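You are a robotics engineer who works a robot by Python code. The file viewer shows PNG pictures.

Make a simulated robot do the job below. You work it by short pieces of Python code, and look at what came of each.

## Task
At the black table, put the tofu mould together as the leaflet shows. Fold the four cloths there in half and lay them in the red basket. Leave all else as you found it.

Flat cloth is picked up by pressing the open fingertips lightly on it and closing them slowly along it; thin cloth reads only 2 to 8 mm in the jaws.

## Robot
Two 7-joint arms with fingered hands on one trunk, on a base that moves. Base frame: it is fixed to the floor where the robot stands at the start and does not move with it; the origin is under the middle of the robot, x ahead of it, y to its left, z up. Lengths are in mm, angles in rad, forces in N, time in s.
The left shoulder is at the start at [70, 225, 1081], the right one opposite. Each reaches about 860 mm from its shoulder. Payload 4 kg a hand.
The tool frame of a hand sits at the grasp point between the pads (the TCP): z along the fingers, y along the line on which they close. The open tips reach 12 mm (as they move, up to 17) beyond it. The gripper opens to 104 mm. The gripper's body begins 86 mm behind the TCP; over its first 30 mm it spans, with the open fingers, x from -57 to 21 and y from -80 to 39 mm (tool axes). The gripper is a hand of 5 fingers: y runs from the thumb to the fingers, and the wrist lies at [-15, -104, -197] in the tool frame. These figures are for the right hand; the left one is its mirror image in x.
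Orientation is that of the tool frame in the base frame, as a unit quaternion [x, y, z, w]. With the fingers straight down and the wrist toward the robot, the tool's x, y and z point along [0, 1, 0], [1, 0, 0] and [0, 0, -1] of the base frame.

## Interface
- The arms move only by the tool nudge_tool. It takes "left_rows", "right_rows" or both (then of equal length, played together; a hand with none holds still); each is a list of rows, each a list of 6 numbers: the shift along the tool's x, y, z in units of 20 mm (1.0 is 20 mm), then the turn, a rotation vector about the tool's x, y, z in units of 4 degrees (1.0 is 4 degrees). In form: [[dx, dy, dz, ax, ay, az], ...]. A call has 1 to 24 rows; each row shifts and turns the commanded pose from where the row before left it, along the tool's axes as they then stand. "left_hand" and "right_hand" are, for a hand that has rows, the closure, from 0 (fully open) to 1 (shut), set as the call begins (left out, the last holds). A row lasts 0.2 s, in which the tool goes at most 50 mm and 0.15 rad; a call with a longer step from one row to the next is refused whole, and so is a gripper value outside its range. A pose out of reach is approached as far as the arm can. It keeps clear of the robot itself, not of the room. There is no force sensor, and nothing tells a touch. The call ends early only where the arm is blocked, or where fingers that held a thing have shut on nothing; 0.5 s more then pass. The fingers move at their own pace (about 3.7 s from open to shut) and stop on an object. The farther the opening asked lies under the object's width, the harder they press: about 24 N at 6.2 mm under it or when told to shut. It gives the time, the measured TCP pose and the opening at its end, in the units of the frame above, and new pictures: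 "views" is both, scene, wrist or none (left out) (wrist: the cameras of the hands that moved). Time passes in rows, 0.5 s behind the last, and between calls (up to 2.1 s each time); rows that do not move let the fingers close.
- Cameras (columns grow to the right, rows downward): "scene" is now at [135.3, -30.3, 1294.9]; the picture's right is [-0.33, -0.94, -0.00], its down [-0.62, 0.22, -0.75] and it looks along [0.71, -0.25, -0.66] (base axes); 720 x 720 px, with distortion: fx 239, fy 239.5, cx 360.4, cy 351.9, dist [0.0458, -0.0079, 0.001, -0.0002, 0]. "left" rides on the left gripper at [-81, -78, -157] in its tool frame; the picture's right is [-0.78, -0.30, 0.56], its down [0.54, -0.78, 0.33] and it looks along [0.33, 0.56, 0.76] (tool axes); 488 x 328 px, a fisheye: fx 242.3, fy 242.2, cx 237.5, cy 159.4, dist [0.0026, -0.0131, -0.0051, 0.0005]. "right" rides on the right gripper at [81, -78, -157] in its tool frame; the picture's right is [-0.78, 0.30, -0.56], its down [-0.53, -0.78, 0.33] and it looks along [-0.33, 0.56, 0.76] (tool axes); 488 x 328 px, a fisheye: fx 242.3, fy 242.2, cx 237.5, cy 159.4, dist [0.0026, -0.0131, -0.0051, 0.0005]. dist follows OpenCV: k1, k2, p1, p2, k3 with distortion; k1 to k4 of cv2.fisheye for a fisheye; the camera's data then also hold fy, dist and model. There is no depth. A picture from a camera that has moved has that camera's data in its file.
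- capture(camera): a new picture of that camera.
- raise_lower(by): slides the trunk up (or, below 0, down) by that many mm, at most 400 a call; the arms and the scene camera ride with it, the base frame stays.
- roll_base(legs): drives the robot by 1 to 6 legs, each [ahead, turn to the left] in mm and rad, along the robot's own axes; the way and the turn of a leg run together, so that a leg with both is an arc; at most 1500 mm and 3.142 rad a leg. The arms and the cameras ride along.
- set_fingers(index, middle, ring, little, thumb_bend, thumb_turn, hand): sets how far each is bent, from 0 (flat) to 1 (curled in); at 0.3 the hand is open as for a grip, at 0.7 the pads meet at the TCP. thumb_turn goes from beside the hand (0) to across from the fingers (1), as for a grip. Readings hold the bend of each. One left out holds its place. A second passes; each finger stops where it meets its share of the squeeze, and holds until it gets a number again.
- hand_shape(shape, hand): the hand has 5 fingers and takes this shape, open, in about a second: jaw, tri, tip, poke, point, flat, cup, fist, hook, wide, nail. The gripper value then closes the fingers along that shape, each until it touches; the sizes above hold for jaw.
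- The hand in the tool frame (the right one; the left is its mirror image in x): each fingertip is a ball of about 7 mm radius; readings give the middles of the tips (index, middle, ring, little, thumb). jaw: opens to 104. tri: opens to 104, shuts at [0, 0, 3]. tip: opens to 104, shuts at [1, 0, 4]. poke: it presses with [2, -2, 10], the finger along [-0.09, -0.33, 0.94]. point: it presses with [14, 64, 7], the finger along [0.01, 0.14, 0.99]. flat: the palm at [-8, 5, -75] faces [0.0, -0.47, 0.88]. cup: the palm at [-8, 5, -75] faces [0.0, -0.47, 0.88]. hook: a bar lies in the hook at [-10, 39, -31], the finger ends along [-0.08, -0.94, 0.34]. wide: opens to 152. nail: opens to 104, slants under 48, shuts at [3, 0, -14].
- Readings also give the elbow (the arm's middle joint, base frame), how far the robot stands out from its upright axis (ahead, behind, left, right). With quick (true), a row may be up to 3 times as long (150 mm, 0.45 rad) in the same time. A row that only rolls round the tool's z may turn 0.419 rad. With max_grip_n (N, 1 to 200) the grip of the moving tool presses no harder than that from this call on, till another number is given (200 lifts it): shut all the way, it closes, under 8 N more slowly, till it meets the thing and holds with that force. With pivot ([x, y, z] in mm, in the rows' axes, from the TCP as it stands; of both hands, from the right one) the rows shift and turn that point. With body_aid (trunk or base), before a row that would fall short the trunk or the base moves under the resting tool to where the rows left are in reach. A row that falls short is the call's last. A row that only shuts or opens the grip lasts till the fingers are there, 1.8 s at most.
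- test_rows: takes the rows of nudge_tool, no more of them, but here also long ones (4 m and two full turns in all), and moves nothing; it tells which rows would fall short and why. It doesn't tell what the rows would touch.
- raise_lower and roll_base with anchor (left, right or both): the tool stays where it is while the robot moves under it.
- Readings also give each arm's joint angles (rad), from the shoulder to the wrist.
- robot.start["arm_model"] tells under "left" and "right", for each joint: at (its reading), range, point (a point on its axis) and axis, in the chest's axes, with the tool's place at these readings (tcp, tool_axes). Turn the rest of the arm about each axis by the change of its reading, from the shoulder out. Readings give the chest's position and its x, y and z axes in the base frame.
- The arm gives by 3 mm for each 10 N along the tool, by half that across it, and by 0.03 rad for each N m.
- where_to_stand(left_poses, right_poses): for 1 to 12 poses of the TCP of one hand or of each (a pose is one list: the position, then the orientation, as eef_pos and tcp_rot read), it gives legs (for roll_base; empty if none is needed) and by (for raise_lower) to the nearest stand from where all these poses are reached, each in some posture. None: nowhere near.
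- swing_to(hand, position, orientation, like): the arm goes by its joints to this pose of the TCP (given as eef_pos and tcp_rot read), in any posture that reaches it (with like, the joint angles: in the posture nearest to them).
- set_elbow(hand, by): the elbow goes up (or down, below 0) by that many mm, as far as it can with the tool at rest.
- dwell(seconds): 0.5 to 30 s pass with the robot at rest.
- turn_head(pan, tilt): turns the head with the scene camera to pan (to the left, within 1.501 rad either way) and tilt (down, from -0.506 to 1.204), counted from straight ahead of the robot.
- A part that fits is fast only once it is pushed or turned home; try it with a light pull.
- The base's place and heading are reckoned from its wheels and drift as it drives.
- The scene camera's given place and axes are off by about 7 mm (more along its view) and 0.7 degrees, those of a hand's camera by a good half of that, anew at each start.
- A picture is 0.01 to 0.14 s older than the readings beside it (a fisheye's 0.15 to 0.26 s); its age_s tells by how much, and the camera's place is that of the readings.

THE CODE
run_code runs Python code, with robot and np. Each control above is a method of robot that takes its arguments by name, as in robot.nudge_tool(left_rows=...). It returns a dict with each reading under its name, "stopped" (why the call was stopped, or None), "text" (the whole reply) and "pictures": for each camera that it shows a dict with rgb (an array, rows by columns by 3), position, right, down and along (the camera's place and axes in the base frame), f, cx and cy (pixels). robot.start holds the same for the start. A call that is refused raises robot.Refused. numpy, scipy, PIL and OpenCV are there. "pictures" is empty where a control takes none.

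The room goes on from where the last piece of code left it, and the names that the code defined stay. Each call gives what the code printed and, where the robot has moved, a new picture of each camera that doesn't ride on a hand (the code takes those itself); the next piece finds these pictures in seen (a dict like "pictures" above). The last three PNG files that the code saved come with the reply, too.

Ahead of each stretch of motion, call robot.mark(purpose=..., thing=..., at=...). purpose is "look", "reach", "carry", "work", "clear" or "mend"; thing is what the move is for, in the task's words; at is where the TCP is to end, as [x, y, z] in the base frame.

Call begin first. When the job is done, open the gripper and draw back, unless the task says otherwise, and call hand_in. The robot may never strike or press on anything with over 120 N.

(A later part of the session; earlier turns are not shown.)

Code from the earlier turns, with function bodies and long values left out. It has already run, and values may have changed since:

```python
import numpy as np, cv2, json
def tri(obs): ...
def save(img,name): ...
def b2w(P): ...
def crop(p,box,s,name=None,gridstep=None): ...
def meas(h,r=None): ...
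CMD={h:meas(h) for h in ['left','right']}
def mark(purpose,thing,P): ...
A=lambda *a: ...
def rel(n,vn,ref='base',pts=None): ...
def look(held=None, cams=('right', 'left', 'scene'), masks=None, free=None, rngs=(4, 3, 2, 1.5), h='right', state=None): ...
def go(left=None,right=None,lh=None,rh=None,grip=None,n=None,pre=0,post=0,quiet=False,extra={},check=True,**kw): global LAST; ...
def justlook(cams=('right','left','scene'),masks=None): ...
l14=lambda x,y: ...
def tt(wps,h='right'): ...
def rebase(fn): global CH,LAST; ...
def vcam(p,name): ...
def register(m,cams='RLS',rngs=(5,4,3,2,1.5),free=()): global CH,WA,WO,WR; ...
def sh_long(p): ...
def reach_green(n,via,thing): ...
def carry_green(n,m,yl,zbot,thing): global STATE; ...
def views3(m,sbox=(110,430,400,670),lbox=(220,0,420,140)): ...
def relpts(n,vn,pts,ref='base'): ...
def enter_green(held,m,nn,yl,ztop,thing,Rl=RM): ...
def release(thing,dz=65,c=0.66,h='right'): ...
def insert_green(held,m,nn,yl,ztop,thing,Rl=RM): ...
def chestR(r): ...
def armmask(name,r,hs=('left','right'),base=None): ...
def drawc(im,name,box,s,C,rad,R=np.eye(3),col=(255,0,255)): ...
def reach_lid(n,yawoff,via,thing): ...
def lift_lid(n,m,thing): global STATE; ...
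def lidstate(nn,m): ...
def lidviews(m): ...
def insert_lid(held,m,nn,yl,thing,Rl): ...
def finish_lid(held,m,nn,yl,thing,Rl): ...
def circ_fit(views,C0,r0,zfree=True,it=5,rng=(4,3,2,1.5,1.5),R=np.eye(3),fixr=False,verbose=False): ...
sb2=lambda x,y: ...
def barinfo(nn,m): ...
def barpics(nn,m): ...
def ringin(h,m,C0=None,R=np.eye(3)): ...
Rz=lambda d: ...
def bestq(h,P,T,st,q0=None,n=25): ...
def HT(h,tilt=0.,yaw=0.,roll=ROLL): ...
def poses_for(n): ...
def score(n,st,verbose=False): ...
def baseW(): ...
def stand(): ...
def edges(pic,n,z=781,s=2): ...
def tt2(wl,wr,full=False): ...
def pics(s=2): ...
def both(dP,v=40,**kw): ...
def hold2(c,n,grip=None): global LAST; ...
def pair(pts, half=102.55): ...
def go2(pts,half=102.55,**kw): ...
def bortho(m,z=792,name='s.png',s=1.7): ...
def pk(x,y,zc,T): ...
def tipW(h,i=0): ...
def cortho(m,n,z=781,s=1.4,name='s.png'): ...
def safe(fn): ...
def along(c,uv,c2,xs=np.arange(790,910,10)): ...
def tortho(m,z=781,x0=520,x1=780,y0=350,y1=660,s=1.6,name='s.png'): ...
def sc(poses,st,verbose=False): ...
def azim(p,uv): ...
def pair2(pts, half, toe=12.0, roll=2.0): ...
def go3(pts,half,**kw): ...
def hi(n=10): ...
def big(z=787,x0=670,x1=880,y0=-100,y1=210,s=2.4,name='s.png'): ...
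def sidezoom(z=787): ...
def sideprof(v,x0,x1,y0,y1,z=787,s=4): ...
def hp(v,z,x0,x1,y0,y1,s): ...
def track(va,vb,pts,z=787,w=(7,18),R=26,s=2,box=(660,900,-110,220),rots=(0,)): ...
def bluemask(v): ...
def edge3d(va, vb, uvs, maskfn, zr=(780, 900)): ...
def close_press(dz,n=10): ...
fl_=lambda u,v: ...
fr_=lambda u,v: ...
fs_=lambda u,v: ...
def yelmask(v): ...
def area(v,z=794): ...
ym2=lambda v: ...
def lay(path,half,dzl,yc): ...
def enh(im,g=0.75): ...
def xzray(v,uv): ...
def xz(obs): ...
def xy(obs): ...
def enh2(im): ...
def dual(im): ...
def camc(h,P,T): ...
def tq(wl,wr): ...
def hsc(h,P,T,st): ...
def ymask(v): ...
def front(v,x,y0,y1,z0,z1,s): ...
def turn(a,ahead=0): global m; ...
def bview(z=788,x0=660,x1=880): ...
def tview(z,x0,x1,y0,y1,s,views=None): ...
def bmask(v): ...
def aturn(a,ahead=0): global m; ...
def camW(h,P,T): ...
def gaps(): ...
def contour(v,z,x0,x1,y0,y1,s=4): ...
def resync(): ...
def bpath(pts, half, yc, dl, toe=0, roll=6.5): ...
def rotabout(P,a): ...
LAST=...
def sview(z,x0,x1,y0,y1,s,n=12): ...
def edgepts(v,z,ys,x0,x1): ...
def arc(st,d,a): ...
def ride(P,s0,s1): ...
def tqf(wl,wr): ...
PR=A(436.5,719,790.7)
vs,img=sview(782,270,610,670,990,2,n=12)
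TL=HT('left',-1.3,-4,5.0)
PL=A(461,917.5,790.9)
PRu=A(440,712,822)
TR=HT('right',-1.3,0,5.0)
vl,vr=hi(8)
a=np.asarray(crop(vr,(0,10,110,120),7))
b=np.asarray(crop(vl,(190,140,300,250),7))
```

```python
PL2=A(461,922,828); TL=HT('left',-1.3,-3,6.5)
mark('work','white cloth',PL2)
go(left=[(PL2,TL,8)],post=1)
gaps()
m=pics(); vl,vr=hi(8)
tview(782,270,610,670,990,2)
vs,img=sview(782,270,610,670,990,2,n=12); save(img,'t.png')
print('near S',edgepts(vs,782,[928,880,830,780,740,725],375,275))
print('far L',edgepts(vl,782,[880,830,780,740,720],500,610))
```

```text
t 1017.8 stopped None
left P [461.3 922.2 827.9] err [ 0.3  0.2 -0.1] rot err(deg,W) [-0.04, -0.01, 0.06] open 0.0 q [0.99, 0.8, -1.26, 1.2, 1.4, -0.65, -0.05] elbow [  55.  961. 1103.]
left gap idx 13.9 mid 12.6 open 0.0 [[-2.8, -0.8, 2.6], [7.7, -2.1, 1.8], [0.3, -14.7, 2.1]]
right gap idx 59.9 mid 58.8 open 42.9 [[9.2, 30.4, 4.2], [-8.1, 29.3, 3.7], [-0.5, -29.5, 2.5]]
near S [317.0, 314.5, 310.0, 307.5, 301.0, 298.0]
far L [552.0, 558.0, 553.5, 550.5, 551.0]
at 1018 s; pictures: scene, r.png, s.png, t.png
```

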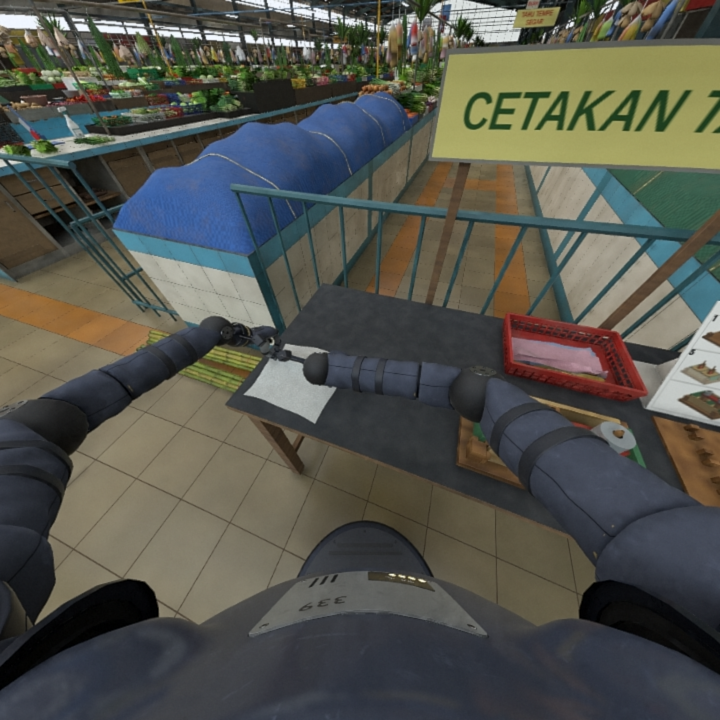

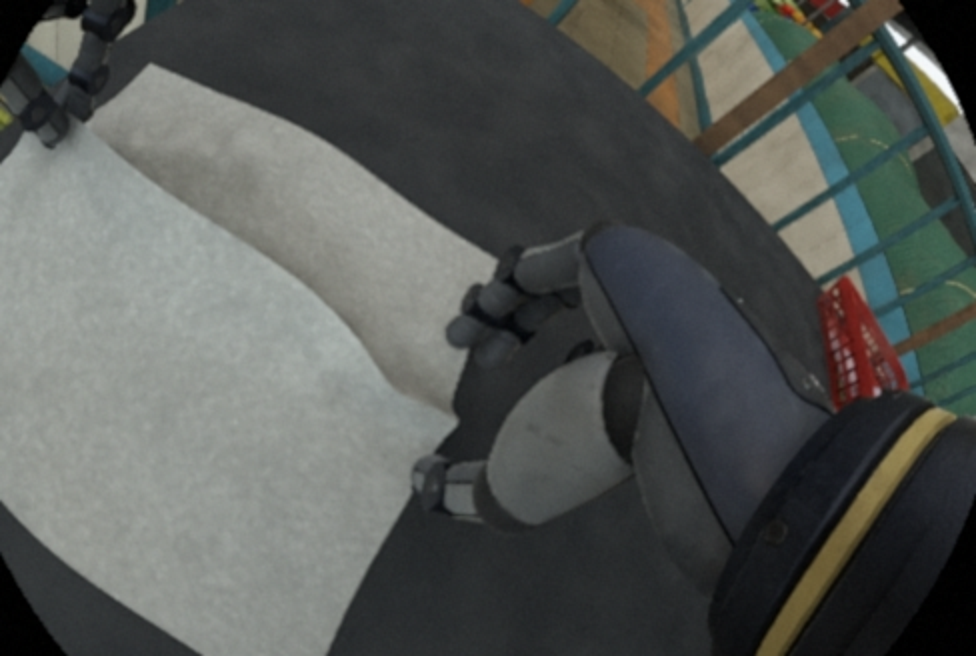

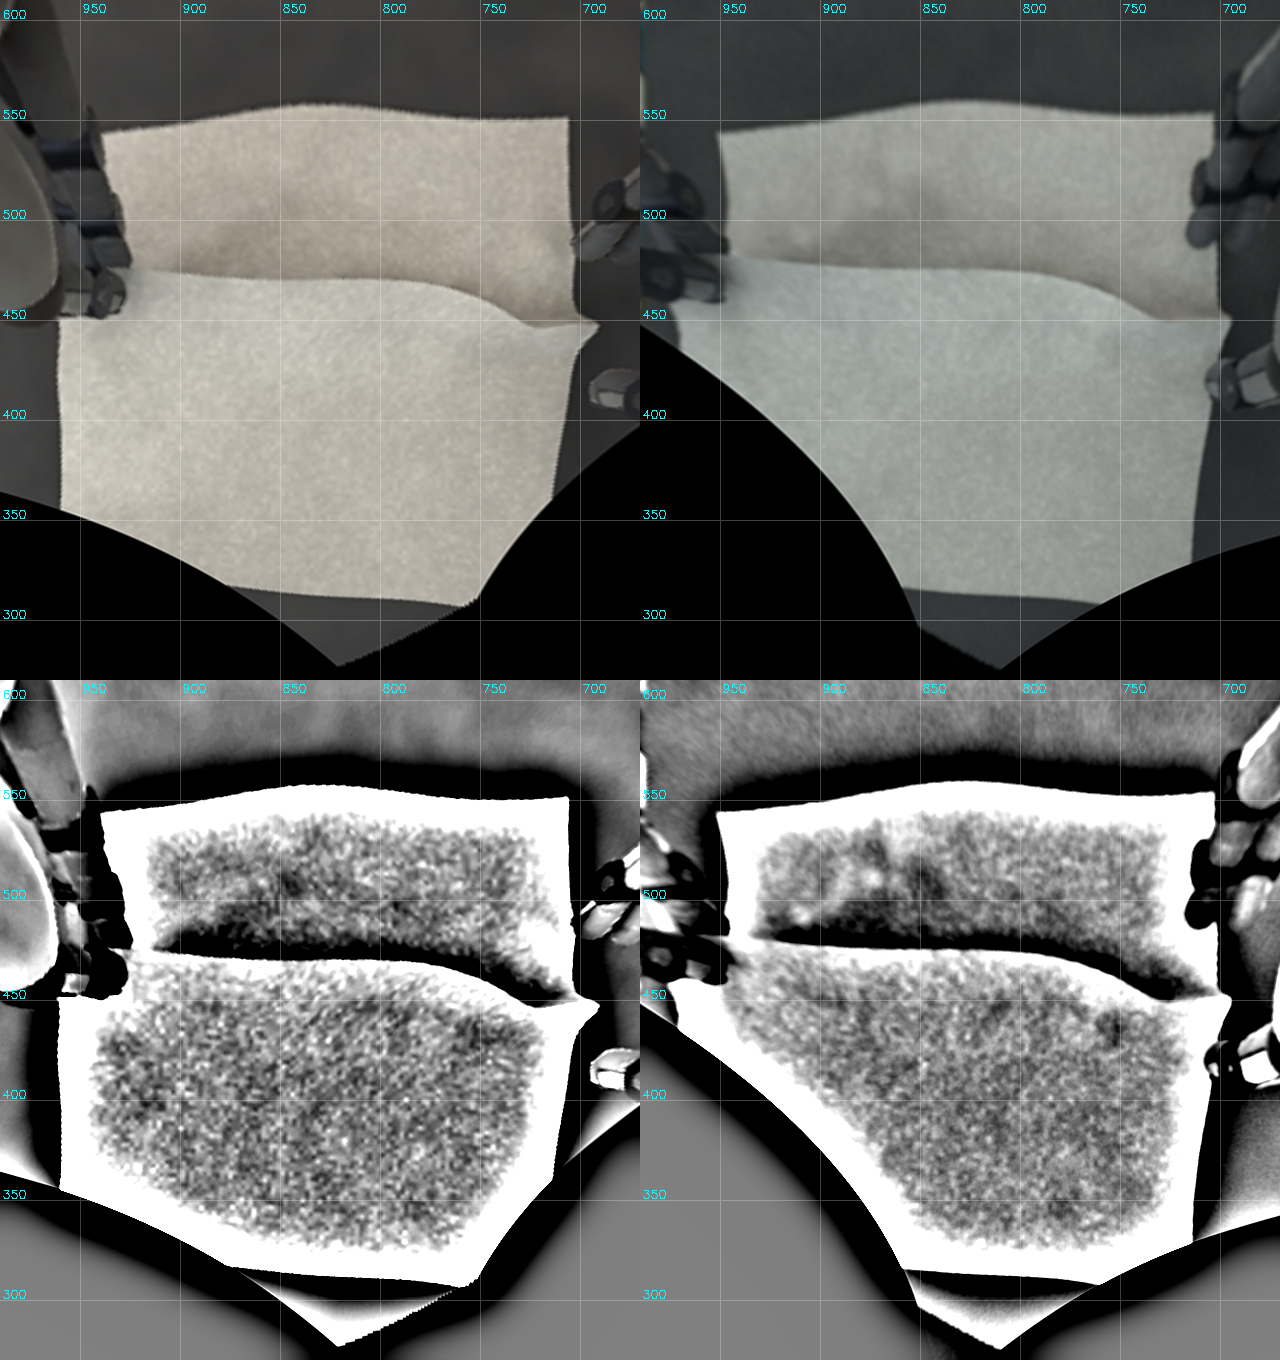

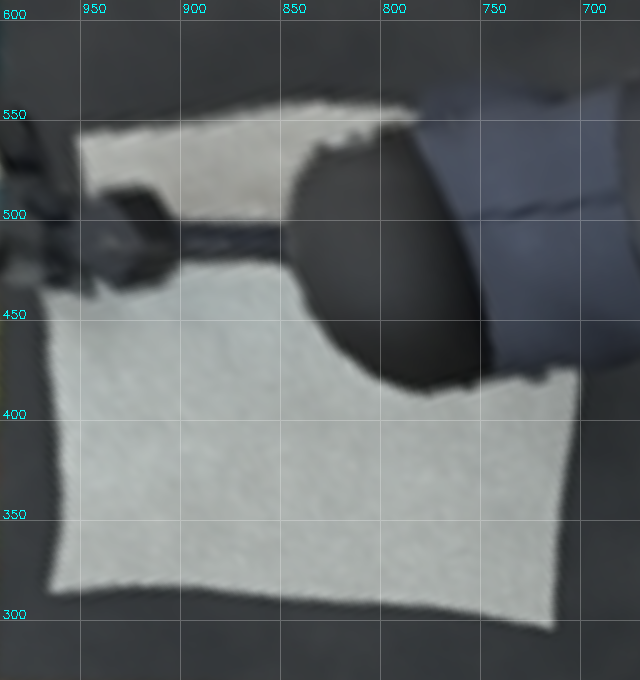

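```python
TR=HT('right',-1.3,-2,4.5); PR=A(443,723,791.0)
print(np.linalg.norm(camW('left',*CMD['left'])-camW('right',PR,TR)))
mark('reach','white cloth',PR)
go(right=[(A(442,721,812),TR,6),(PR+A(0,0,8),TR,6),(PR,TR,4)],rh=0.62,post=1,quiet=True)
print([tipW('right',i).round(1) for i in (0,1,4)],(meas('right')[0]-PR).round(1))
mark('work','white cloth',PR+A(3,0,0))
safe(lambda: go(right=[(PR+A(3,0,0),TR,3)],rh=1.0,n=7,post=3,ease=False))
gaps()
print([tipW('right',i).round(1) for i in (0,1,4)])
m=pics(); vl,vr=hi(8)
tview(782,270,610,670,990,2)
a=np.asarray(crop(vl,(378,30,488,140),7)); b=np.asarray(crop(vr,(170,140,280,250),7))
save(np.hstack([a,b]),'t.png')
```

```text
80.71196087244834
[array([470.5, 731.2, 789.7]), array([470.6, 713.7, 788.9]), array([417.2, 724.6, 788.1])] [0.1 0.3 1.4]
t 1023.3 stopped None
right P [445.3 723.  791.9] err [-0.7  0.   0.9] rot err(deg,W) [0.01, 0.13, 0.07] open 2.6 q [1.0, -0.1, -1.56, 1.09, 0.35, -1.37, 1.76] elbow [ 316.  394. 1056.]
left gap idx 13.9 mid 12.6 open 0.0 [[-2.8, -0.8, 2.6], [7.7, -2.1, 1.8], [0.3, -14.7, 2.1]]
right gap idx 3.5 mid 14.4 open 2.6 [[7.8, 0.6, 4.0], [-10.0, 11.5, 0.8], [-4.5, -2.9, -0.3]]
[array([446.2, 731.1, 788.5]), array([456.5, 712.7, 790.6]), array([442.2, 718.6, 791.8])]
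at 1023 s; pictures: scene, r.png, s.png, t.png
```

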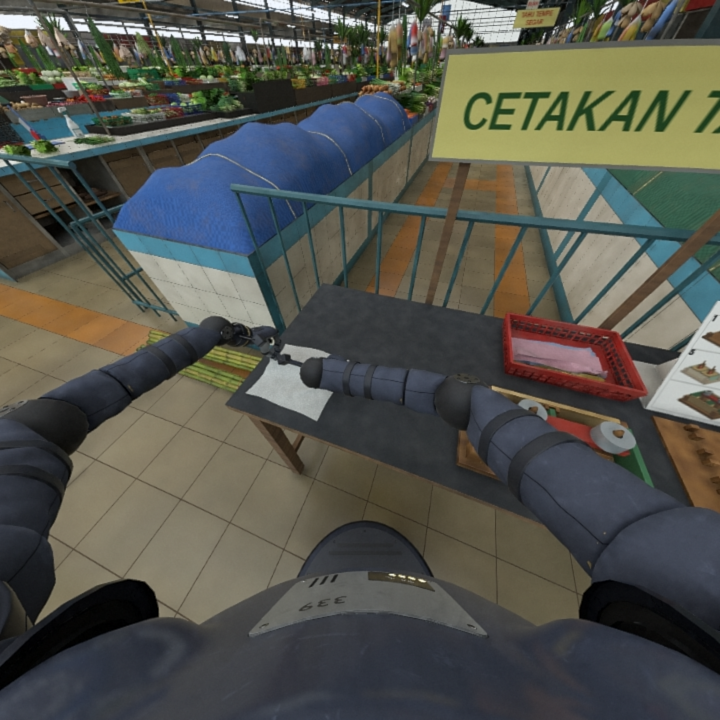

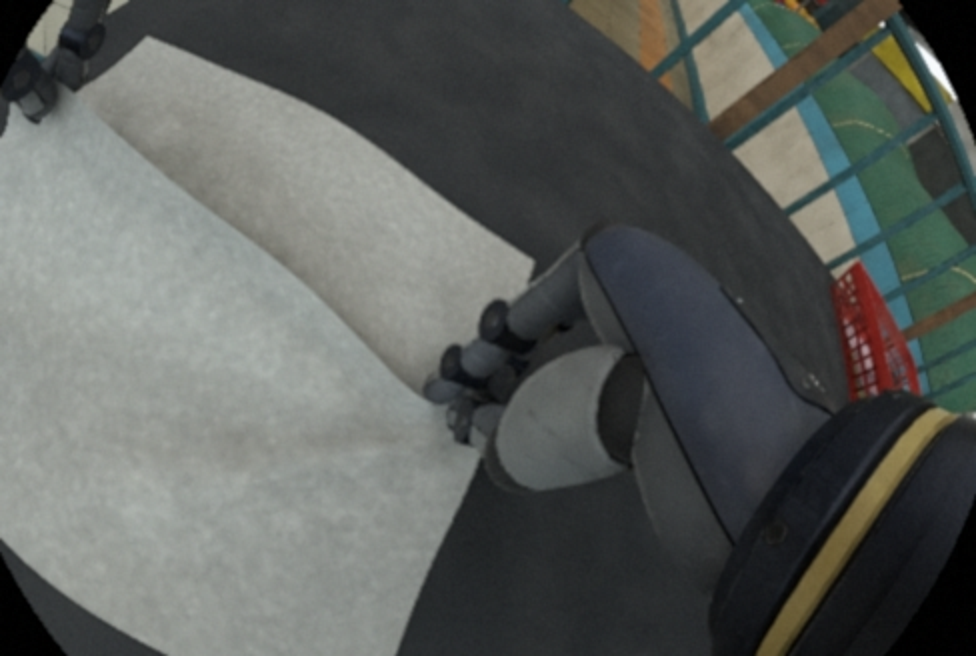

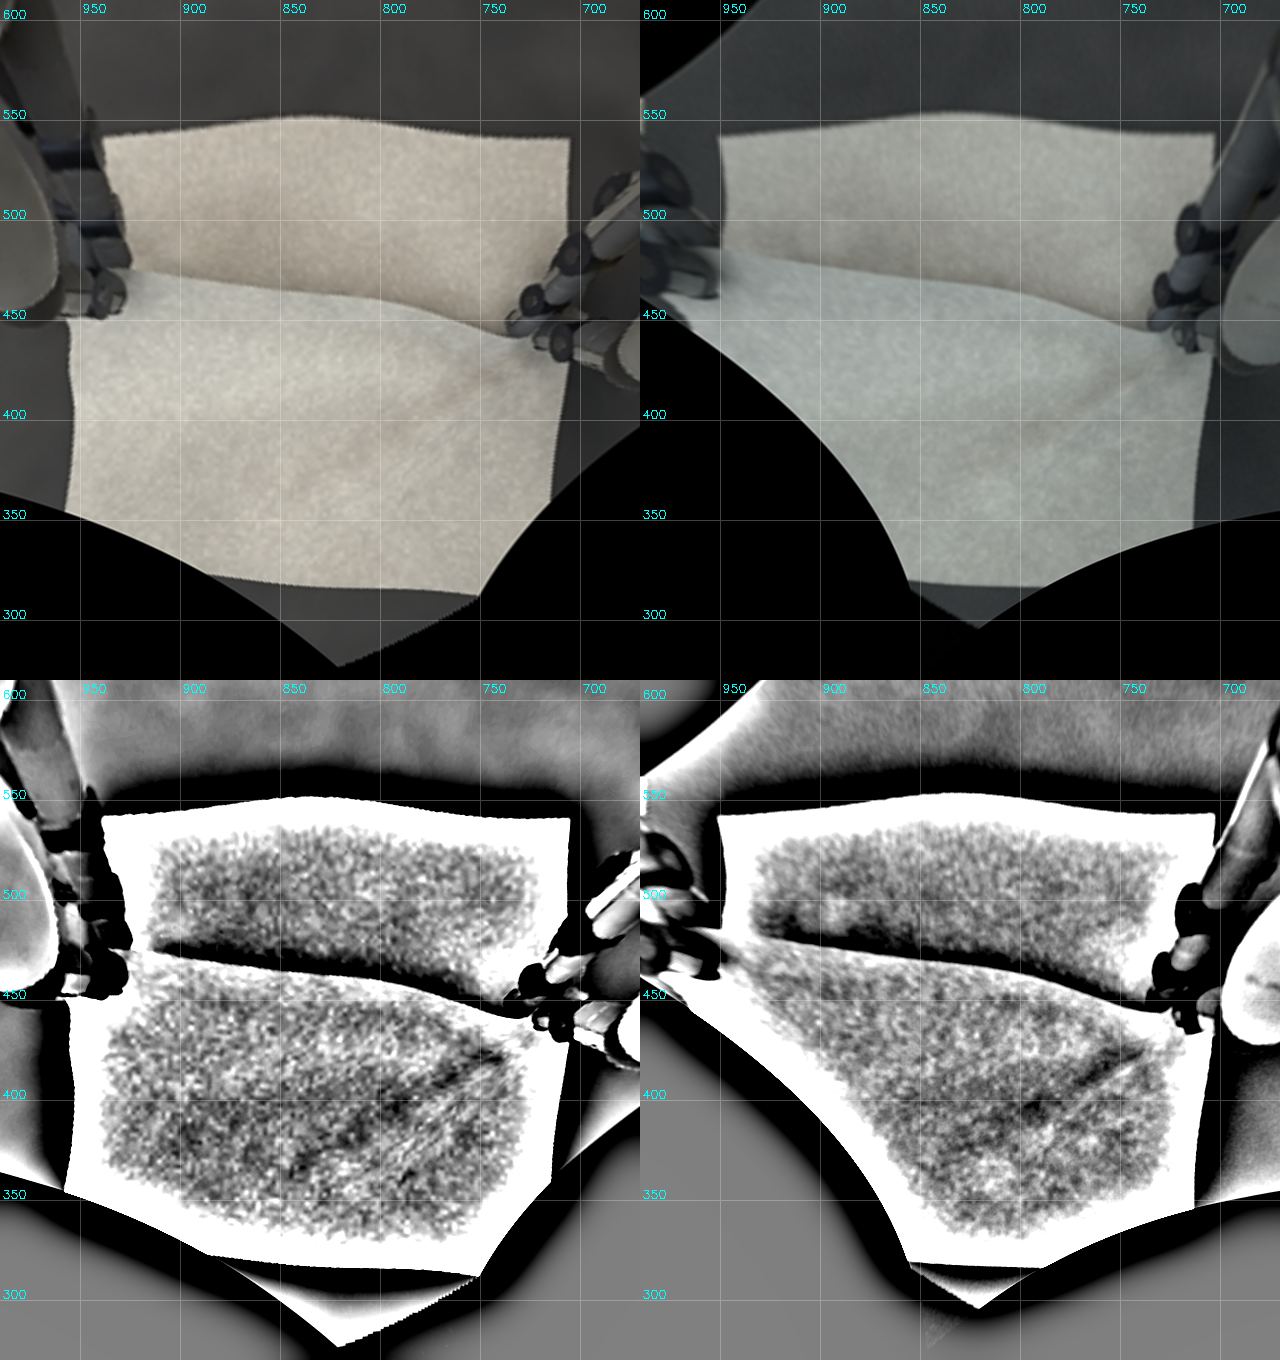

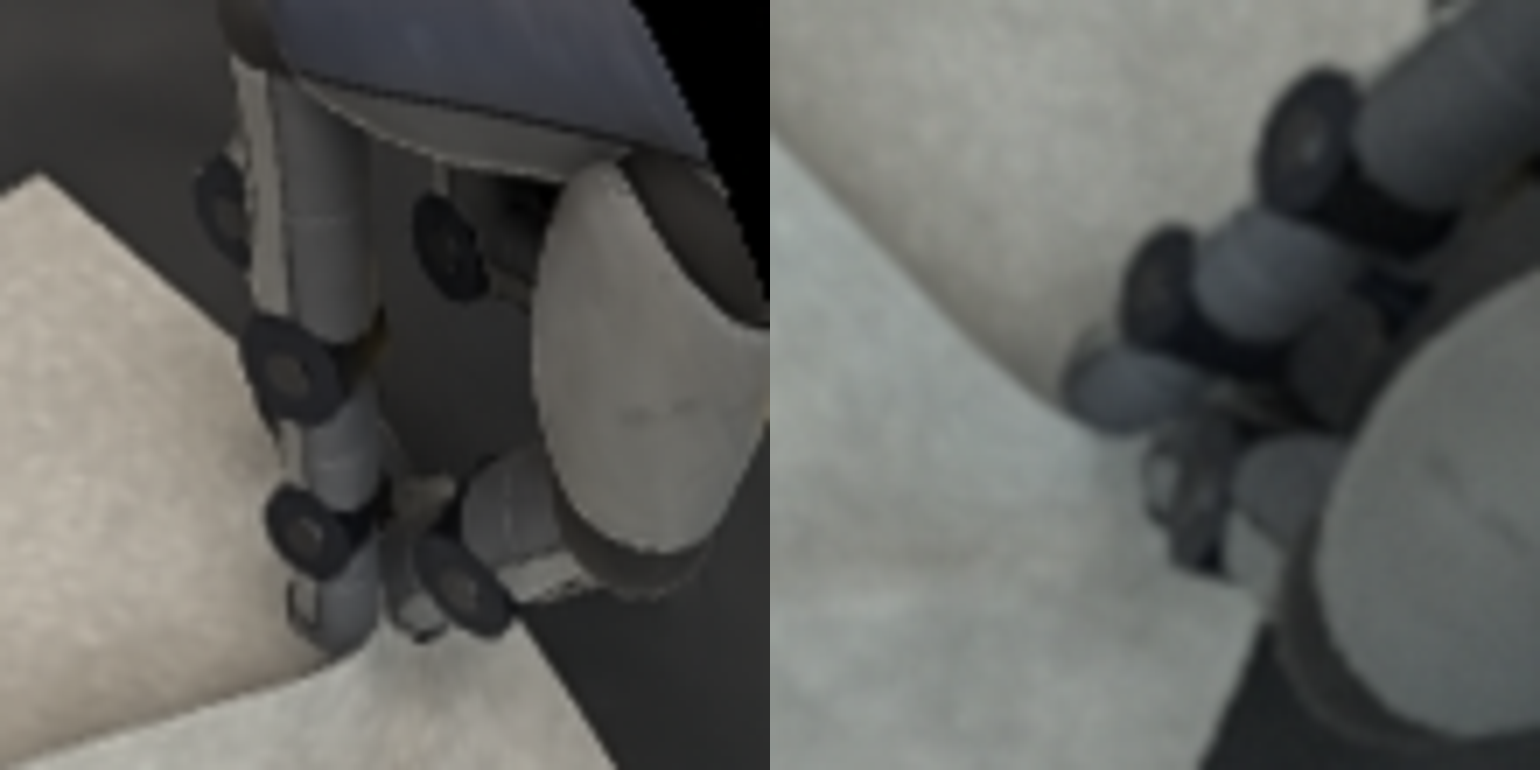

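```python
wl,wr=pair2([(452,822,838,-2,-3.5,8),(452,820,885,-10,-2,15),(455,805,945,-25,2,20),(462,770,995,-40,7,22),(472,725,1020,-46,12,20)],98.5,toe=0.5,roll=6.5)
wl[0]=(wl[0][0]+A(0,0,6),)+wl[0][1:]; wr[0]=(wr[0][0]-A(0,0,10),)+wr[0][1:]
print(tqf(wl,wr),[round(float(np.linalg.norm(camW('left',*a[:2])-camW('right',*b[:2]))),1) for a,b in zip(wl,wr)])
mark('work','white cloth',wr[-1][0])
go(left=wl,right=wr,post=3)
gaps()
m=pics(); vl,vr=hi(8)
```

```text
every row is in reach [74.8, 73.4, 74.0, 74.5, 74.6]
t 1027.9 stopped None
left P [ 452.1  821.1 1020.4] err [ 0.6 -0.3  0.4] rot err(deg,W) [-0.01, -0.1, -0.14] open 0.0 q [0.36, 0.77, -0.55, 2.05, -0.1, -0.66, 1.01] elbow [ -45.  926. 1009.]
right P [ 492.2  628.2 1019.7] err [-0.3 -0.5 -0.3] rot err(deg,W) [0.14, 0.02, 0.06] open 2.3 q [1.35, 0.35, -1.84, 1.94, -0.18, -1.64, 1.9] elbow [ 394.  263. 1159.]
left gap idx 13.0 mid 13.0 open 0.0 [[-3.4, -2.7, 2.1], [7.8, -2.7, 1.4], [-1.0, -15.7, 2.6]]
right gap idx 2.3 mid 13.3 open 2.3 [[9.2, 0.5, 3.9], [-10.0, 11.5, 0.8], [-4.0, -1.8, -0.8]]
at 1029 s; pictures: scene, l.png, r.png
```

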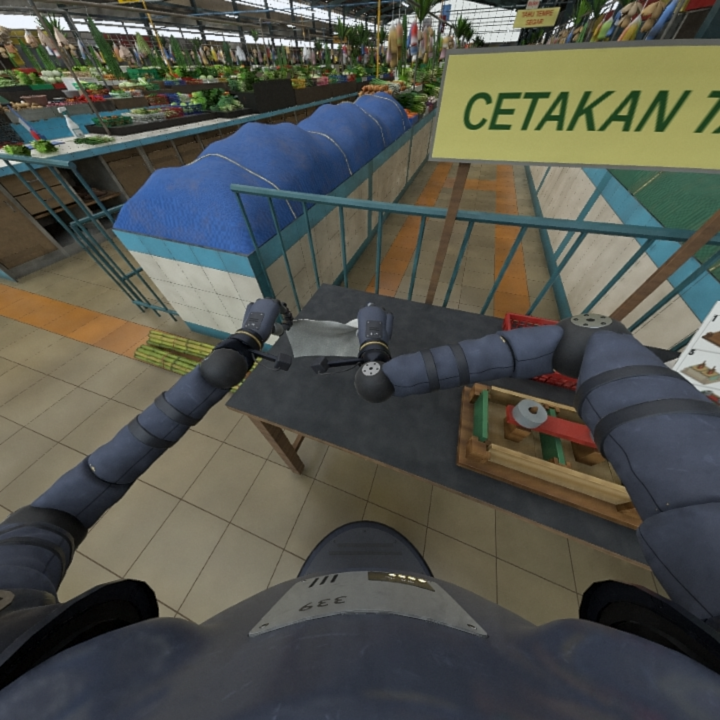

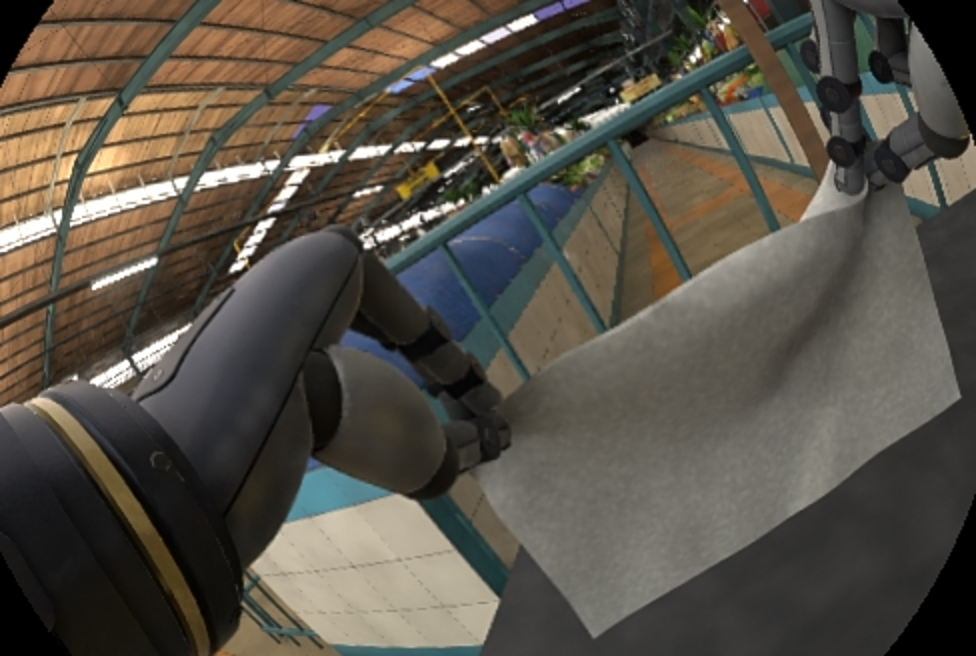

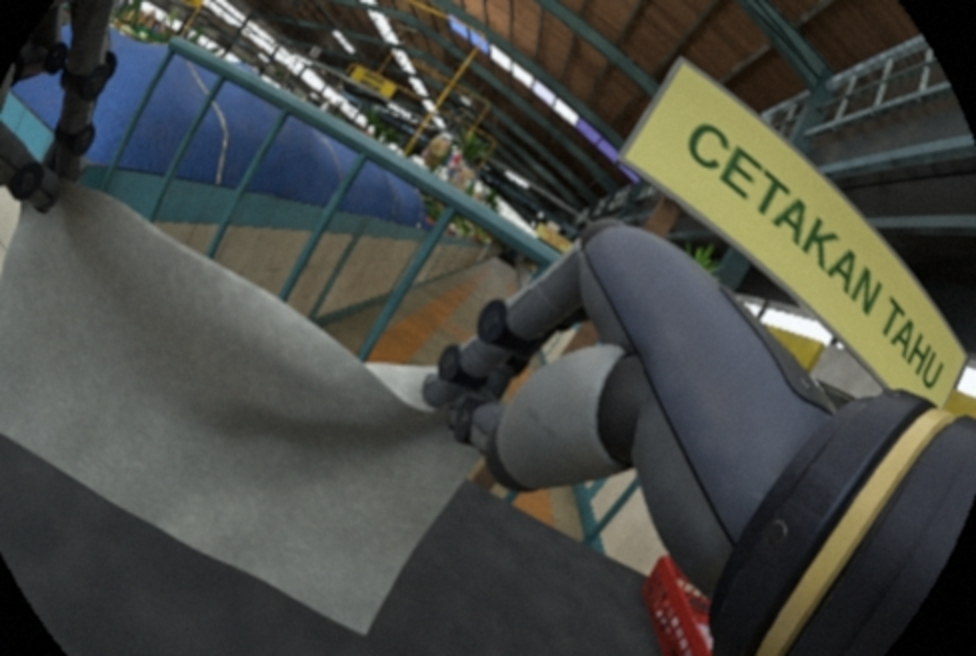

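```python
X,e=tri([(vl,np.array([960,397])/2-0.25),(vr,np.array([366,634])/2-0.25)]); print(X.round(1),(X-meas('right')[0]).round(1),e)
s0=np.array(stand()); s1=arc(s0,249,-0.70); print(np.round(s1,1))
for f in (0.33,0.66,1):
    s=arc(s0,249*f,-0.7*f); print([ride(CMD[h][0],s0,s).round() for h in CMD],ride(X,s0,s).round(),[ride(b2w(LAST[h+'_elbow']),s0,s).round() for h in CMD])
mark('carry','white cloth',ride(CMD['right'][0],s0,s1))
turn(-0.70,ahead=249)
gaps()
m=pics()
vs,img=sview(808,620,920,-120,260,2); save(img,'t.png')
```

```text
[500.5 597.7 870.6] [   8.3  -30.5 -149.1] [array([-0.5, -0.8]), array([-0.3,  1. ])]
[ 177.6  441.   -21.7 1231.3]
[array([ 603.,  710., 1020.]), array([ 599.,  513., 1020.])] [600. 481. 871.] [array([ 144.,  926., 1009.]), array([ 420.,  179., 1159.])]
[array([ 726.,  566., 1020.]), array([ 677.,  375., 1020.])] [670. 344. 871.] [array([ 328.,  882., 1009.]), array([ 425.,   92., 1159.])]
[array([ 814.,  393., 1020.]), array([ 721.,  219., 1020.])] [707. 190. 871.] [array([ 502.,  793., 1009.]), array([ 410.,    3., 1159.])]
None [411.7, -365.7, -0.071] [ 175.9  439.5 1231.6]
{'S288': (579, 0.32)}
{'S288': (582, 0.32)}
odo.x=1.84(0.82) odo.y=6.63(0.88) odo.c=-2.29(2.72) 
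 n_right_288 [0. 0. 0. 0. 0. 0.] +- [0 0 0 0 0 0] 
 n_left_288 [0. 0. 0. 0. 0. 0.] +- [0 0 0 0 0 0] 
 n_S288 [-0.   0.1  0.1 -0.1 -0.1  0.1] +- [0.4 0.4 0.4 0.8 0.8 0.8] 
[ 177.8  446.1  -21.3 1231.6] {'left': array([ 813.8,  398.4, 1019.3]), 'right': array([ 720.2,  224.5, 1019.5])} sep 197.5
left gap idx 13.6 mid 13.6 open 0.0 [[-3.4, -2.7, 2.1], [7.8, -2.7, 1.4], [-0.1, -16.3, 2.8]]
right gap idx 2.6 mid 13.3 open 2.3 [[9.0, 0.8, 3.9], [-10.0, 11.5, 0.8], [-4.0, -1.8, -0.8]]
at 1033 s; pictures: scene, l.png, r.png, t.png
```

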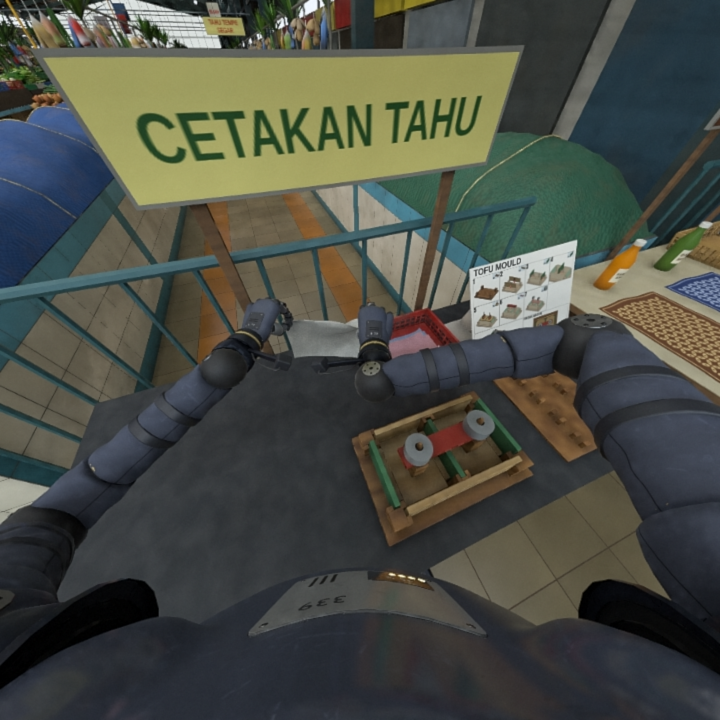

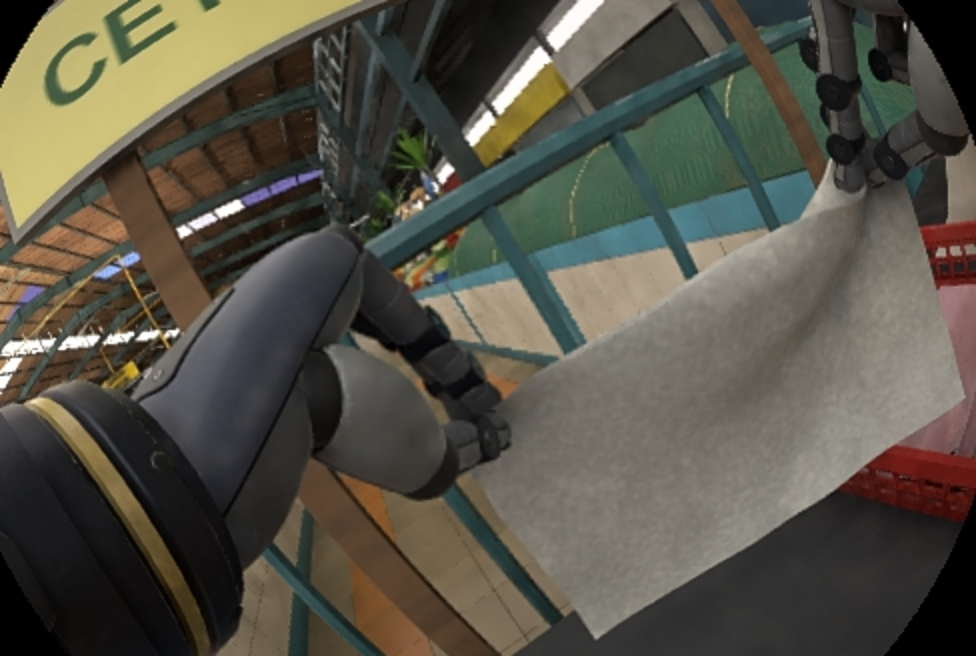

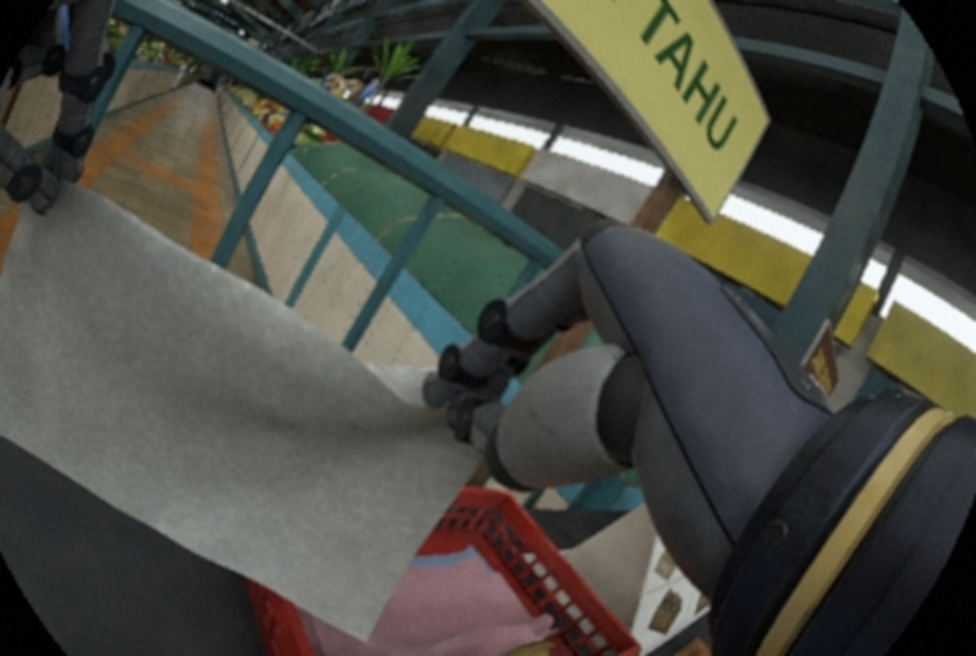

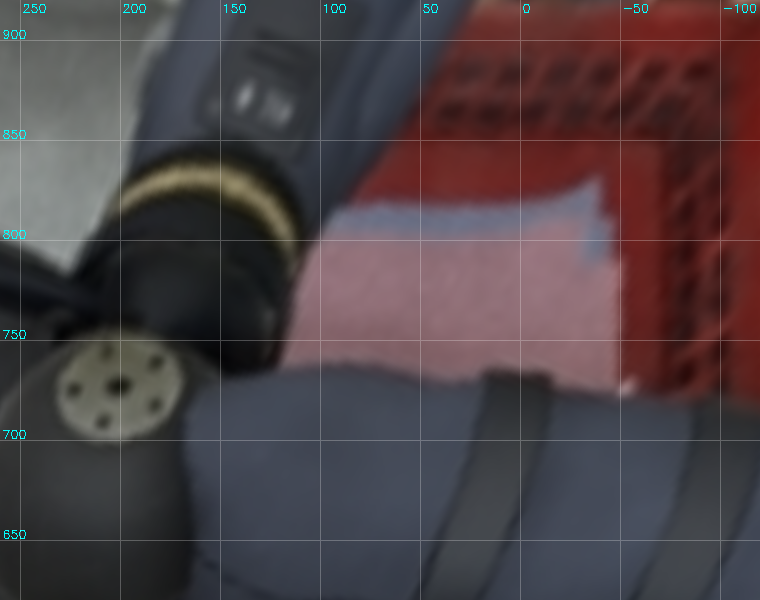

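```python
wl,wr=pair2([(800,230,1018,-46,-18,26),(850,128,1012,-46,-6,26)],98.5,toe=0.5,roll=6.5)
a,b=bpath([(888,1003,-46,18,90),(897,985,-46,12,90),(897,938,-46,13,90)],98.5,70,0,toe=0.5)
wl+=a; wr+=b
t=tqf(wl,wr); print(t)
if 'every' in t:
    mark('carry','white cloth',wr[-1][0])
    go(left=wl,right=wr,post=1)
    gaps()
    m=pics()
```

```text
every row is in reach
t 1037.5 stopped None
left P [895.7 168.2 938.4] err [-1.3 -0.3  0.4] rot err(deg,W) [-0.11, 0.15, -0.15] open 0.0 q [0.97, -0.07, -1.2, 0.84, -0.64, -1.11, 1.74] elbow [ 564.  490. 1051.]
right P [896.3 -28.  938. ] err [-0.7  0.5 -0. ] rot err(deg,W) [0.06, 0.15, -0.07] open 2.0 q [1.06, 0.16, -0.4, 0.3, -0.97, 0.52, 1.39] elbow [ 416.   62. 1088.]
left gap idx 13.3 mid 13.3 open 0.0 [[-3.4, -2.7, 2.1], [7.8, -2.7, 1.4], [-1.3, -16.0, 3.4]]
right gap idx 2.7 mid 13.3 open 2.0 [[8.6, 0.9, 3.3], [-10.0, 11.5, 0.8], [-4.0, -1.8, -0.8]]
at 1038 s; pictures: scene, l.png, r.png
```

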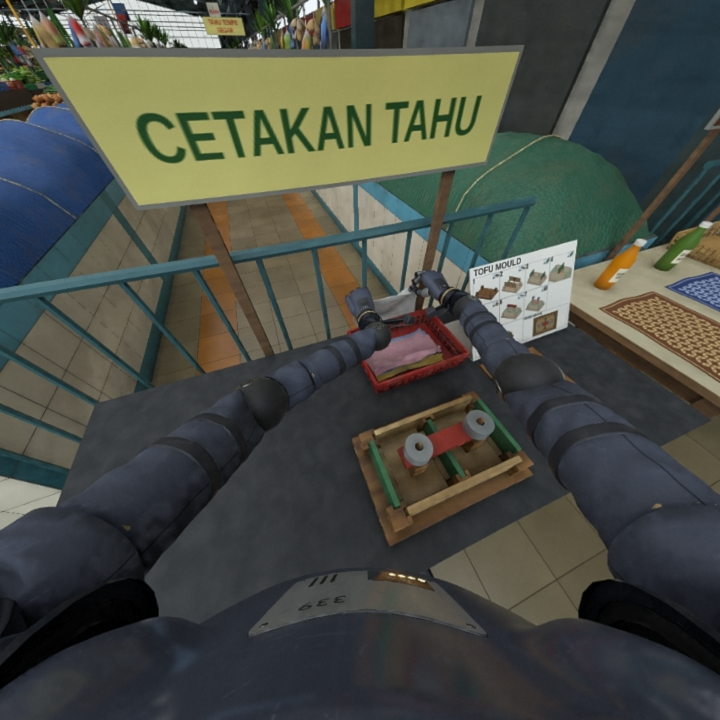

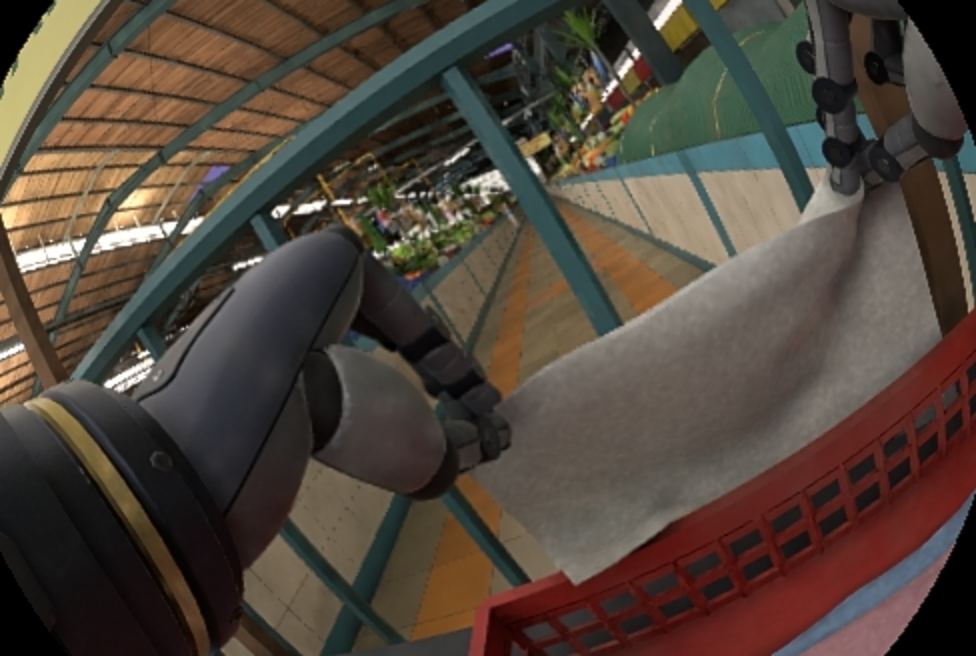

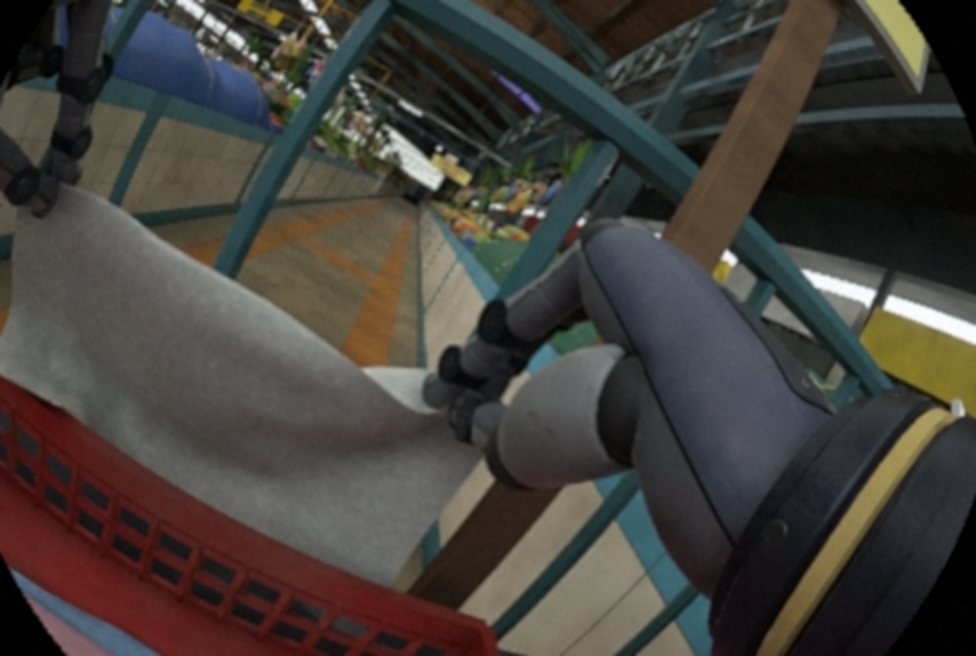

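```python
TL=CMD['left'][1]
wl=[(A(908,166,962),TL,10),(A(924,165,962),TL,8),(A(924,166,936),TL,10)]
t=tqf(wl,None); print(t)
if 'every' in t:
    mark('mend','white cloth',wl[-1][0])
    go(left=wl,post=1)
    gaps()
    m=pics()
```

```text
every row is in reach
t 1039.9 stopped None
left P [922.7 165.5 937.1] err [-1.3 -0.5  1.1] rot err(deg,W) [0.01, -0.02, -0.08] open 0.0 q [1.11, -0.11, -1.48, 0.64, -0.42, -1.05, 1.9] elbow [ 576.  470. 1089.]
left gap idx 13.3 mid 13.3 open 0.0 [[-3.4, -2.7, 2.1], [7.8, -2.7, 1.4], [-1.3, -16.0, 3.4]]
right gap idx 2.7 mid 13.3 open 2.0 [[8.6, 0.9, 3.3], [-10.0, 11.5, 0.8], [-4.0, -1.8, -0.8]]
at 1041 s; pictures: scene, l.png, r.png
```

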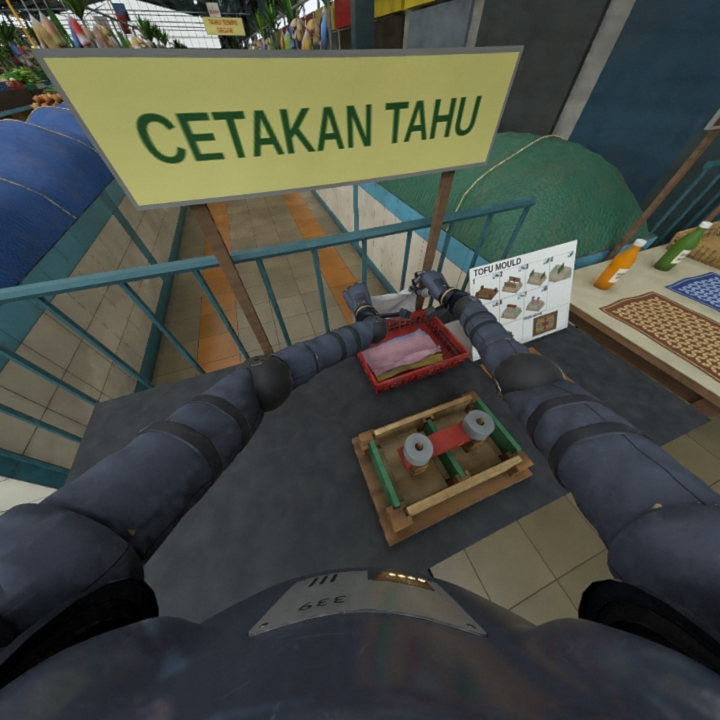

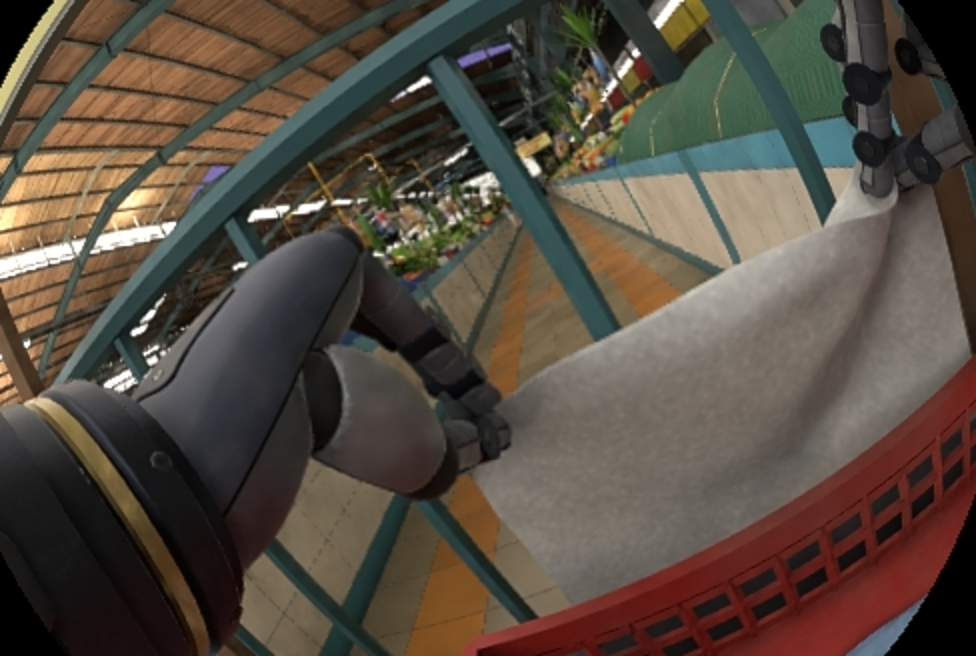

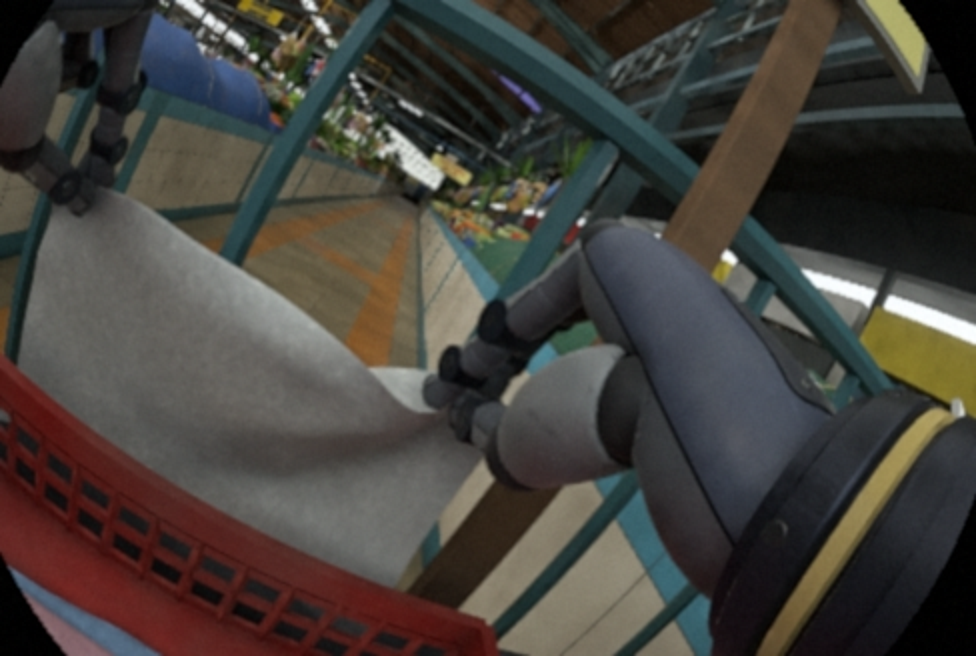

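```python
wl,wr=bpath([(852,910,-36,13,130),(797,877,-27,15,155),(755,853,-18,14,170),(722,836,-8,10,180)],98.3,70,-10,toe=0.5)
t=tqf(wl,wr); print(t)
if 'every' in t:
    mark('carry','white cloth',wr[-1][0])
    go(left=wl,right=wr,post=1)
    gaps()
    m=pics(); vl,vr=hi(10)
    tview(805,660,900,-90,220,2)
```

```text
every row is in reach
t 1045.3 stopped None
left P [725.  168.  836.9] err [-2.  -0.3  0.9] rot err(deg,W) [0.02, 0.17, -0.04] open 0.0 q [0.94, 0.01, -1.36, 1.22, 0.13, -1.42, 1.64] elbow [ 569.  516. 1042.]
right P [715.4 -28.4 836.4] err [-1.6 -0.1  0.4] rot err(deg,W) [0.24, 0.13, 0.06] open 2.0 q [0.77, 0.63, -0.8, 1.18, -2.01, 0.75, 3.0] elbow [ 278.  -32. 1043.]
left gap idx 13.3 mid 12.1 open 0.0 [[-3.4, -2.7, 2.1], [7.8, -3.9, 2.9], [-1.3, -16.0, 3.4]]
right gap idx 2.2 mid 12.8 open 2.0 [[8.6, 0.9, 3.3], [-10.0, 11.5, 0.8], [-4.7, -1.3, -0.2]]
at 1045 s; pictures: scene, l.png, r.png, s.png
```

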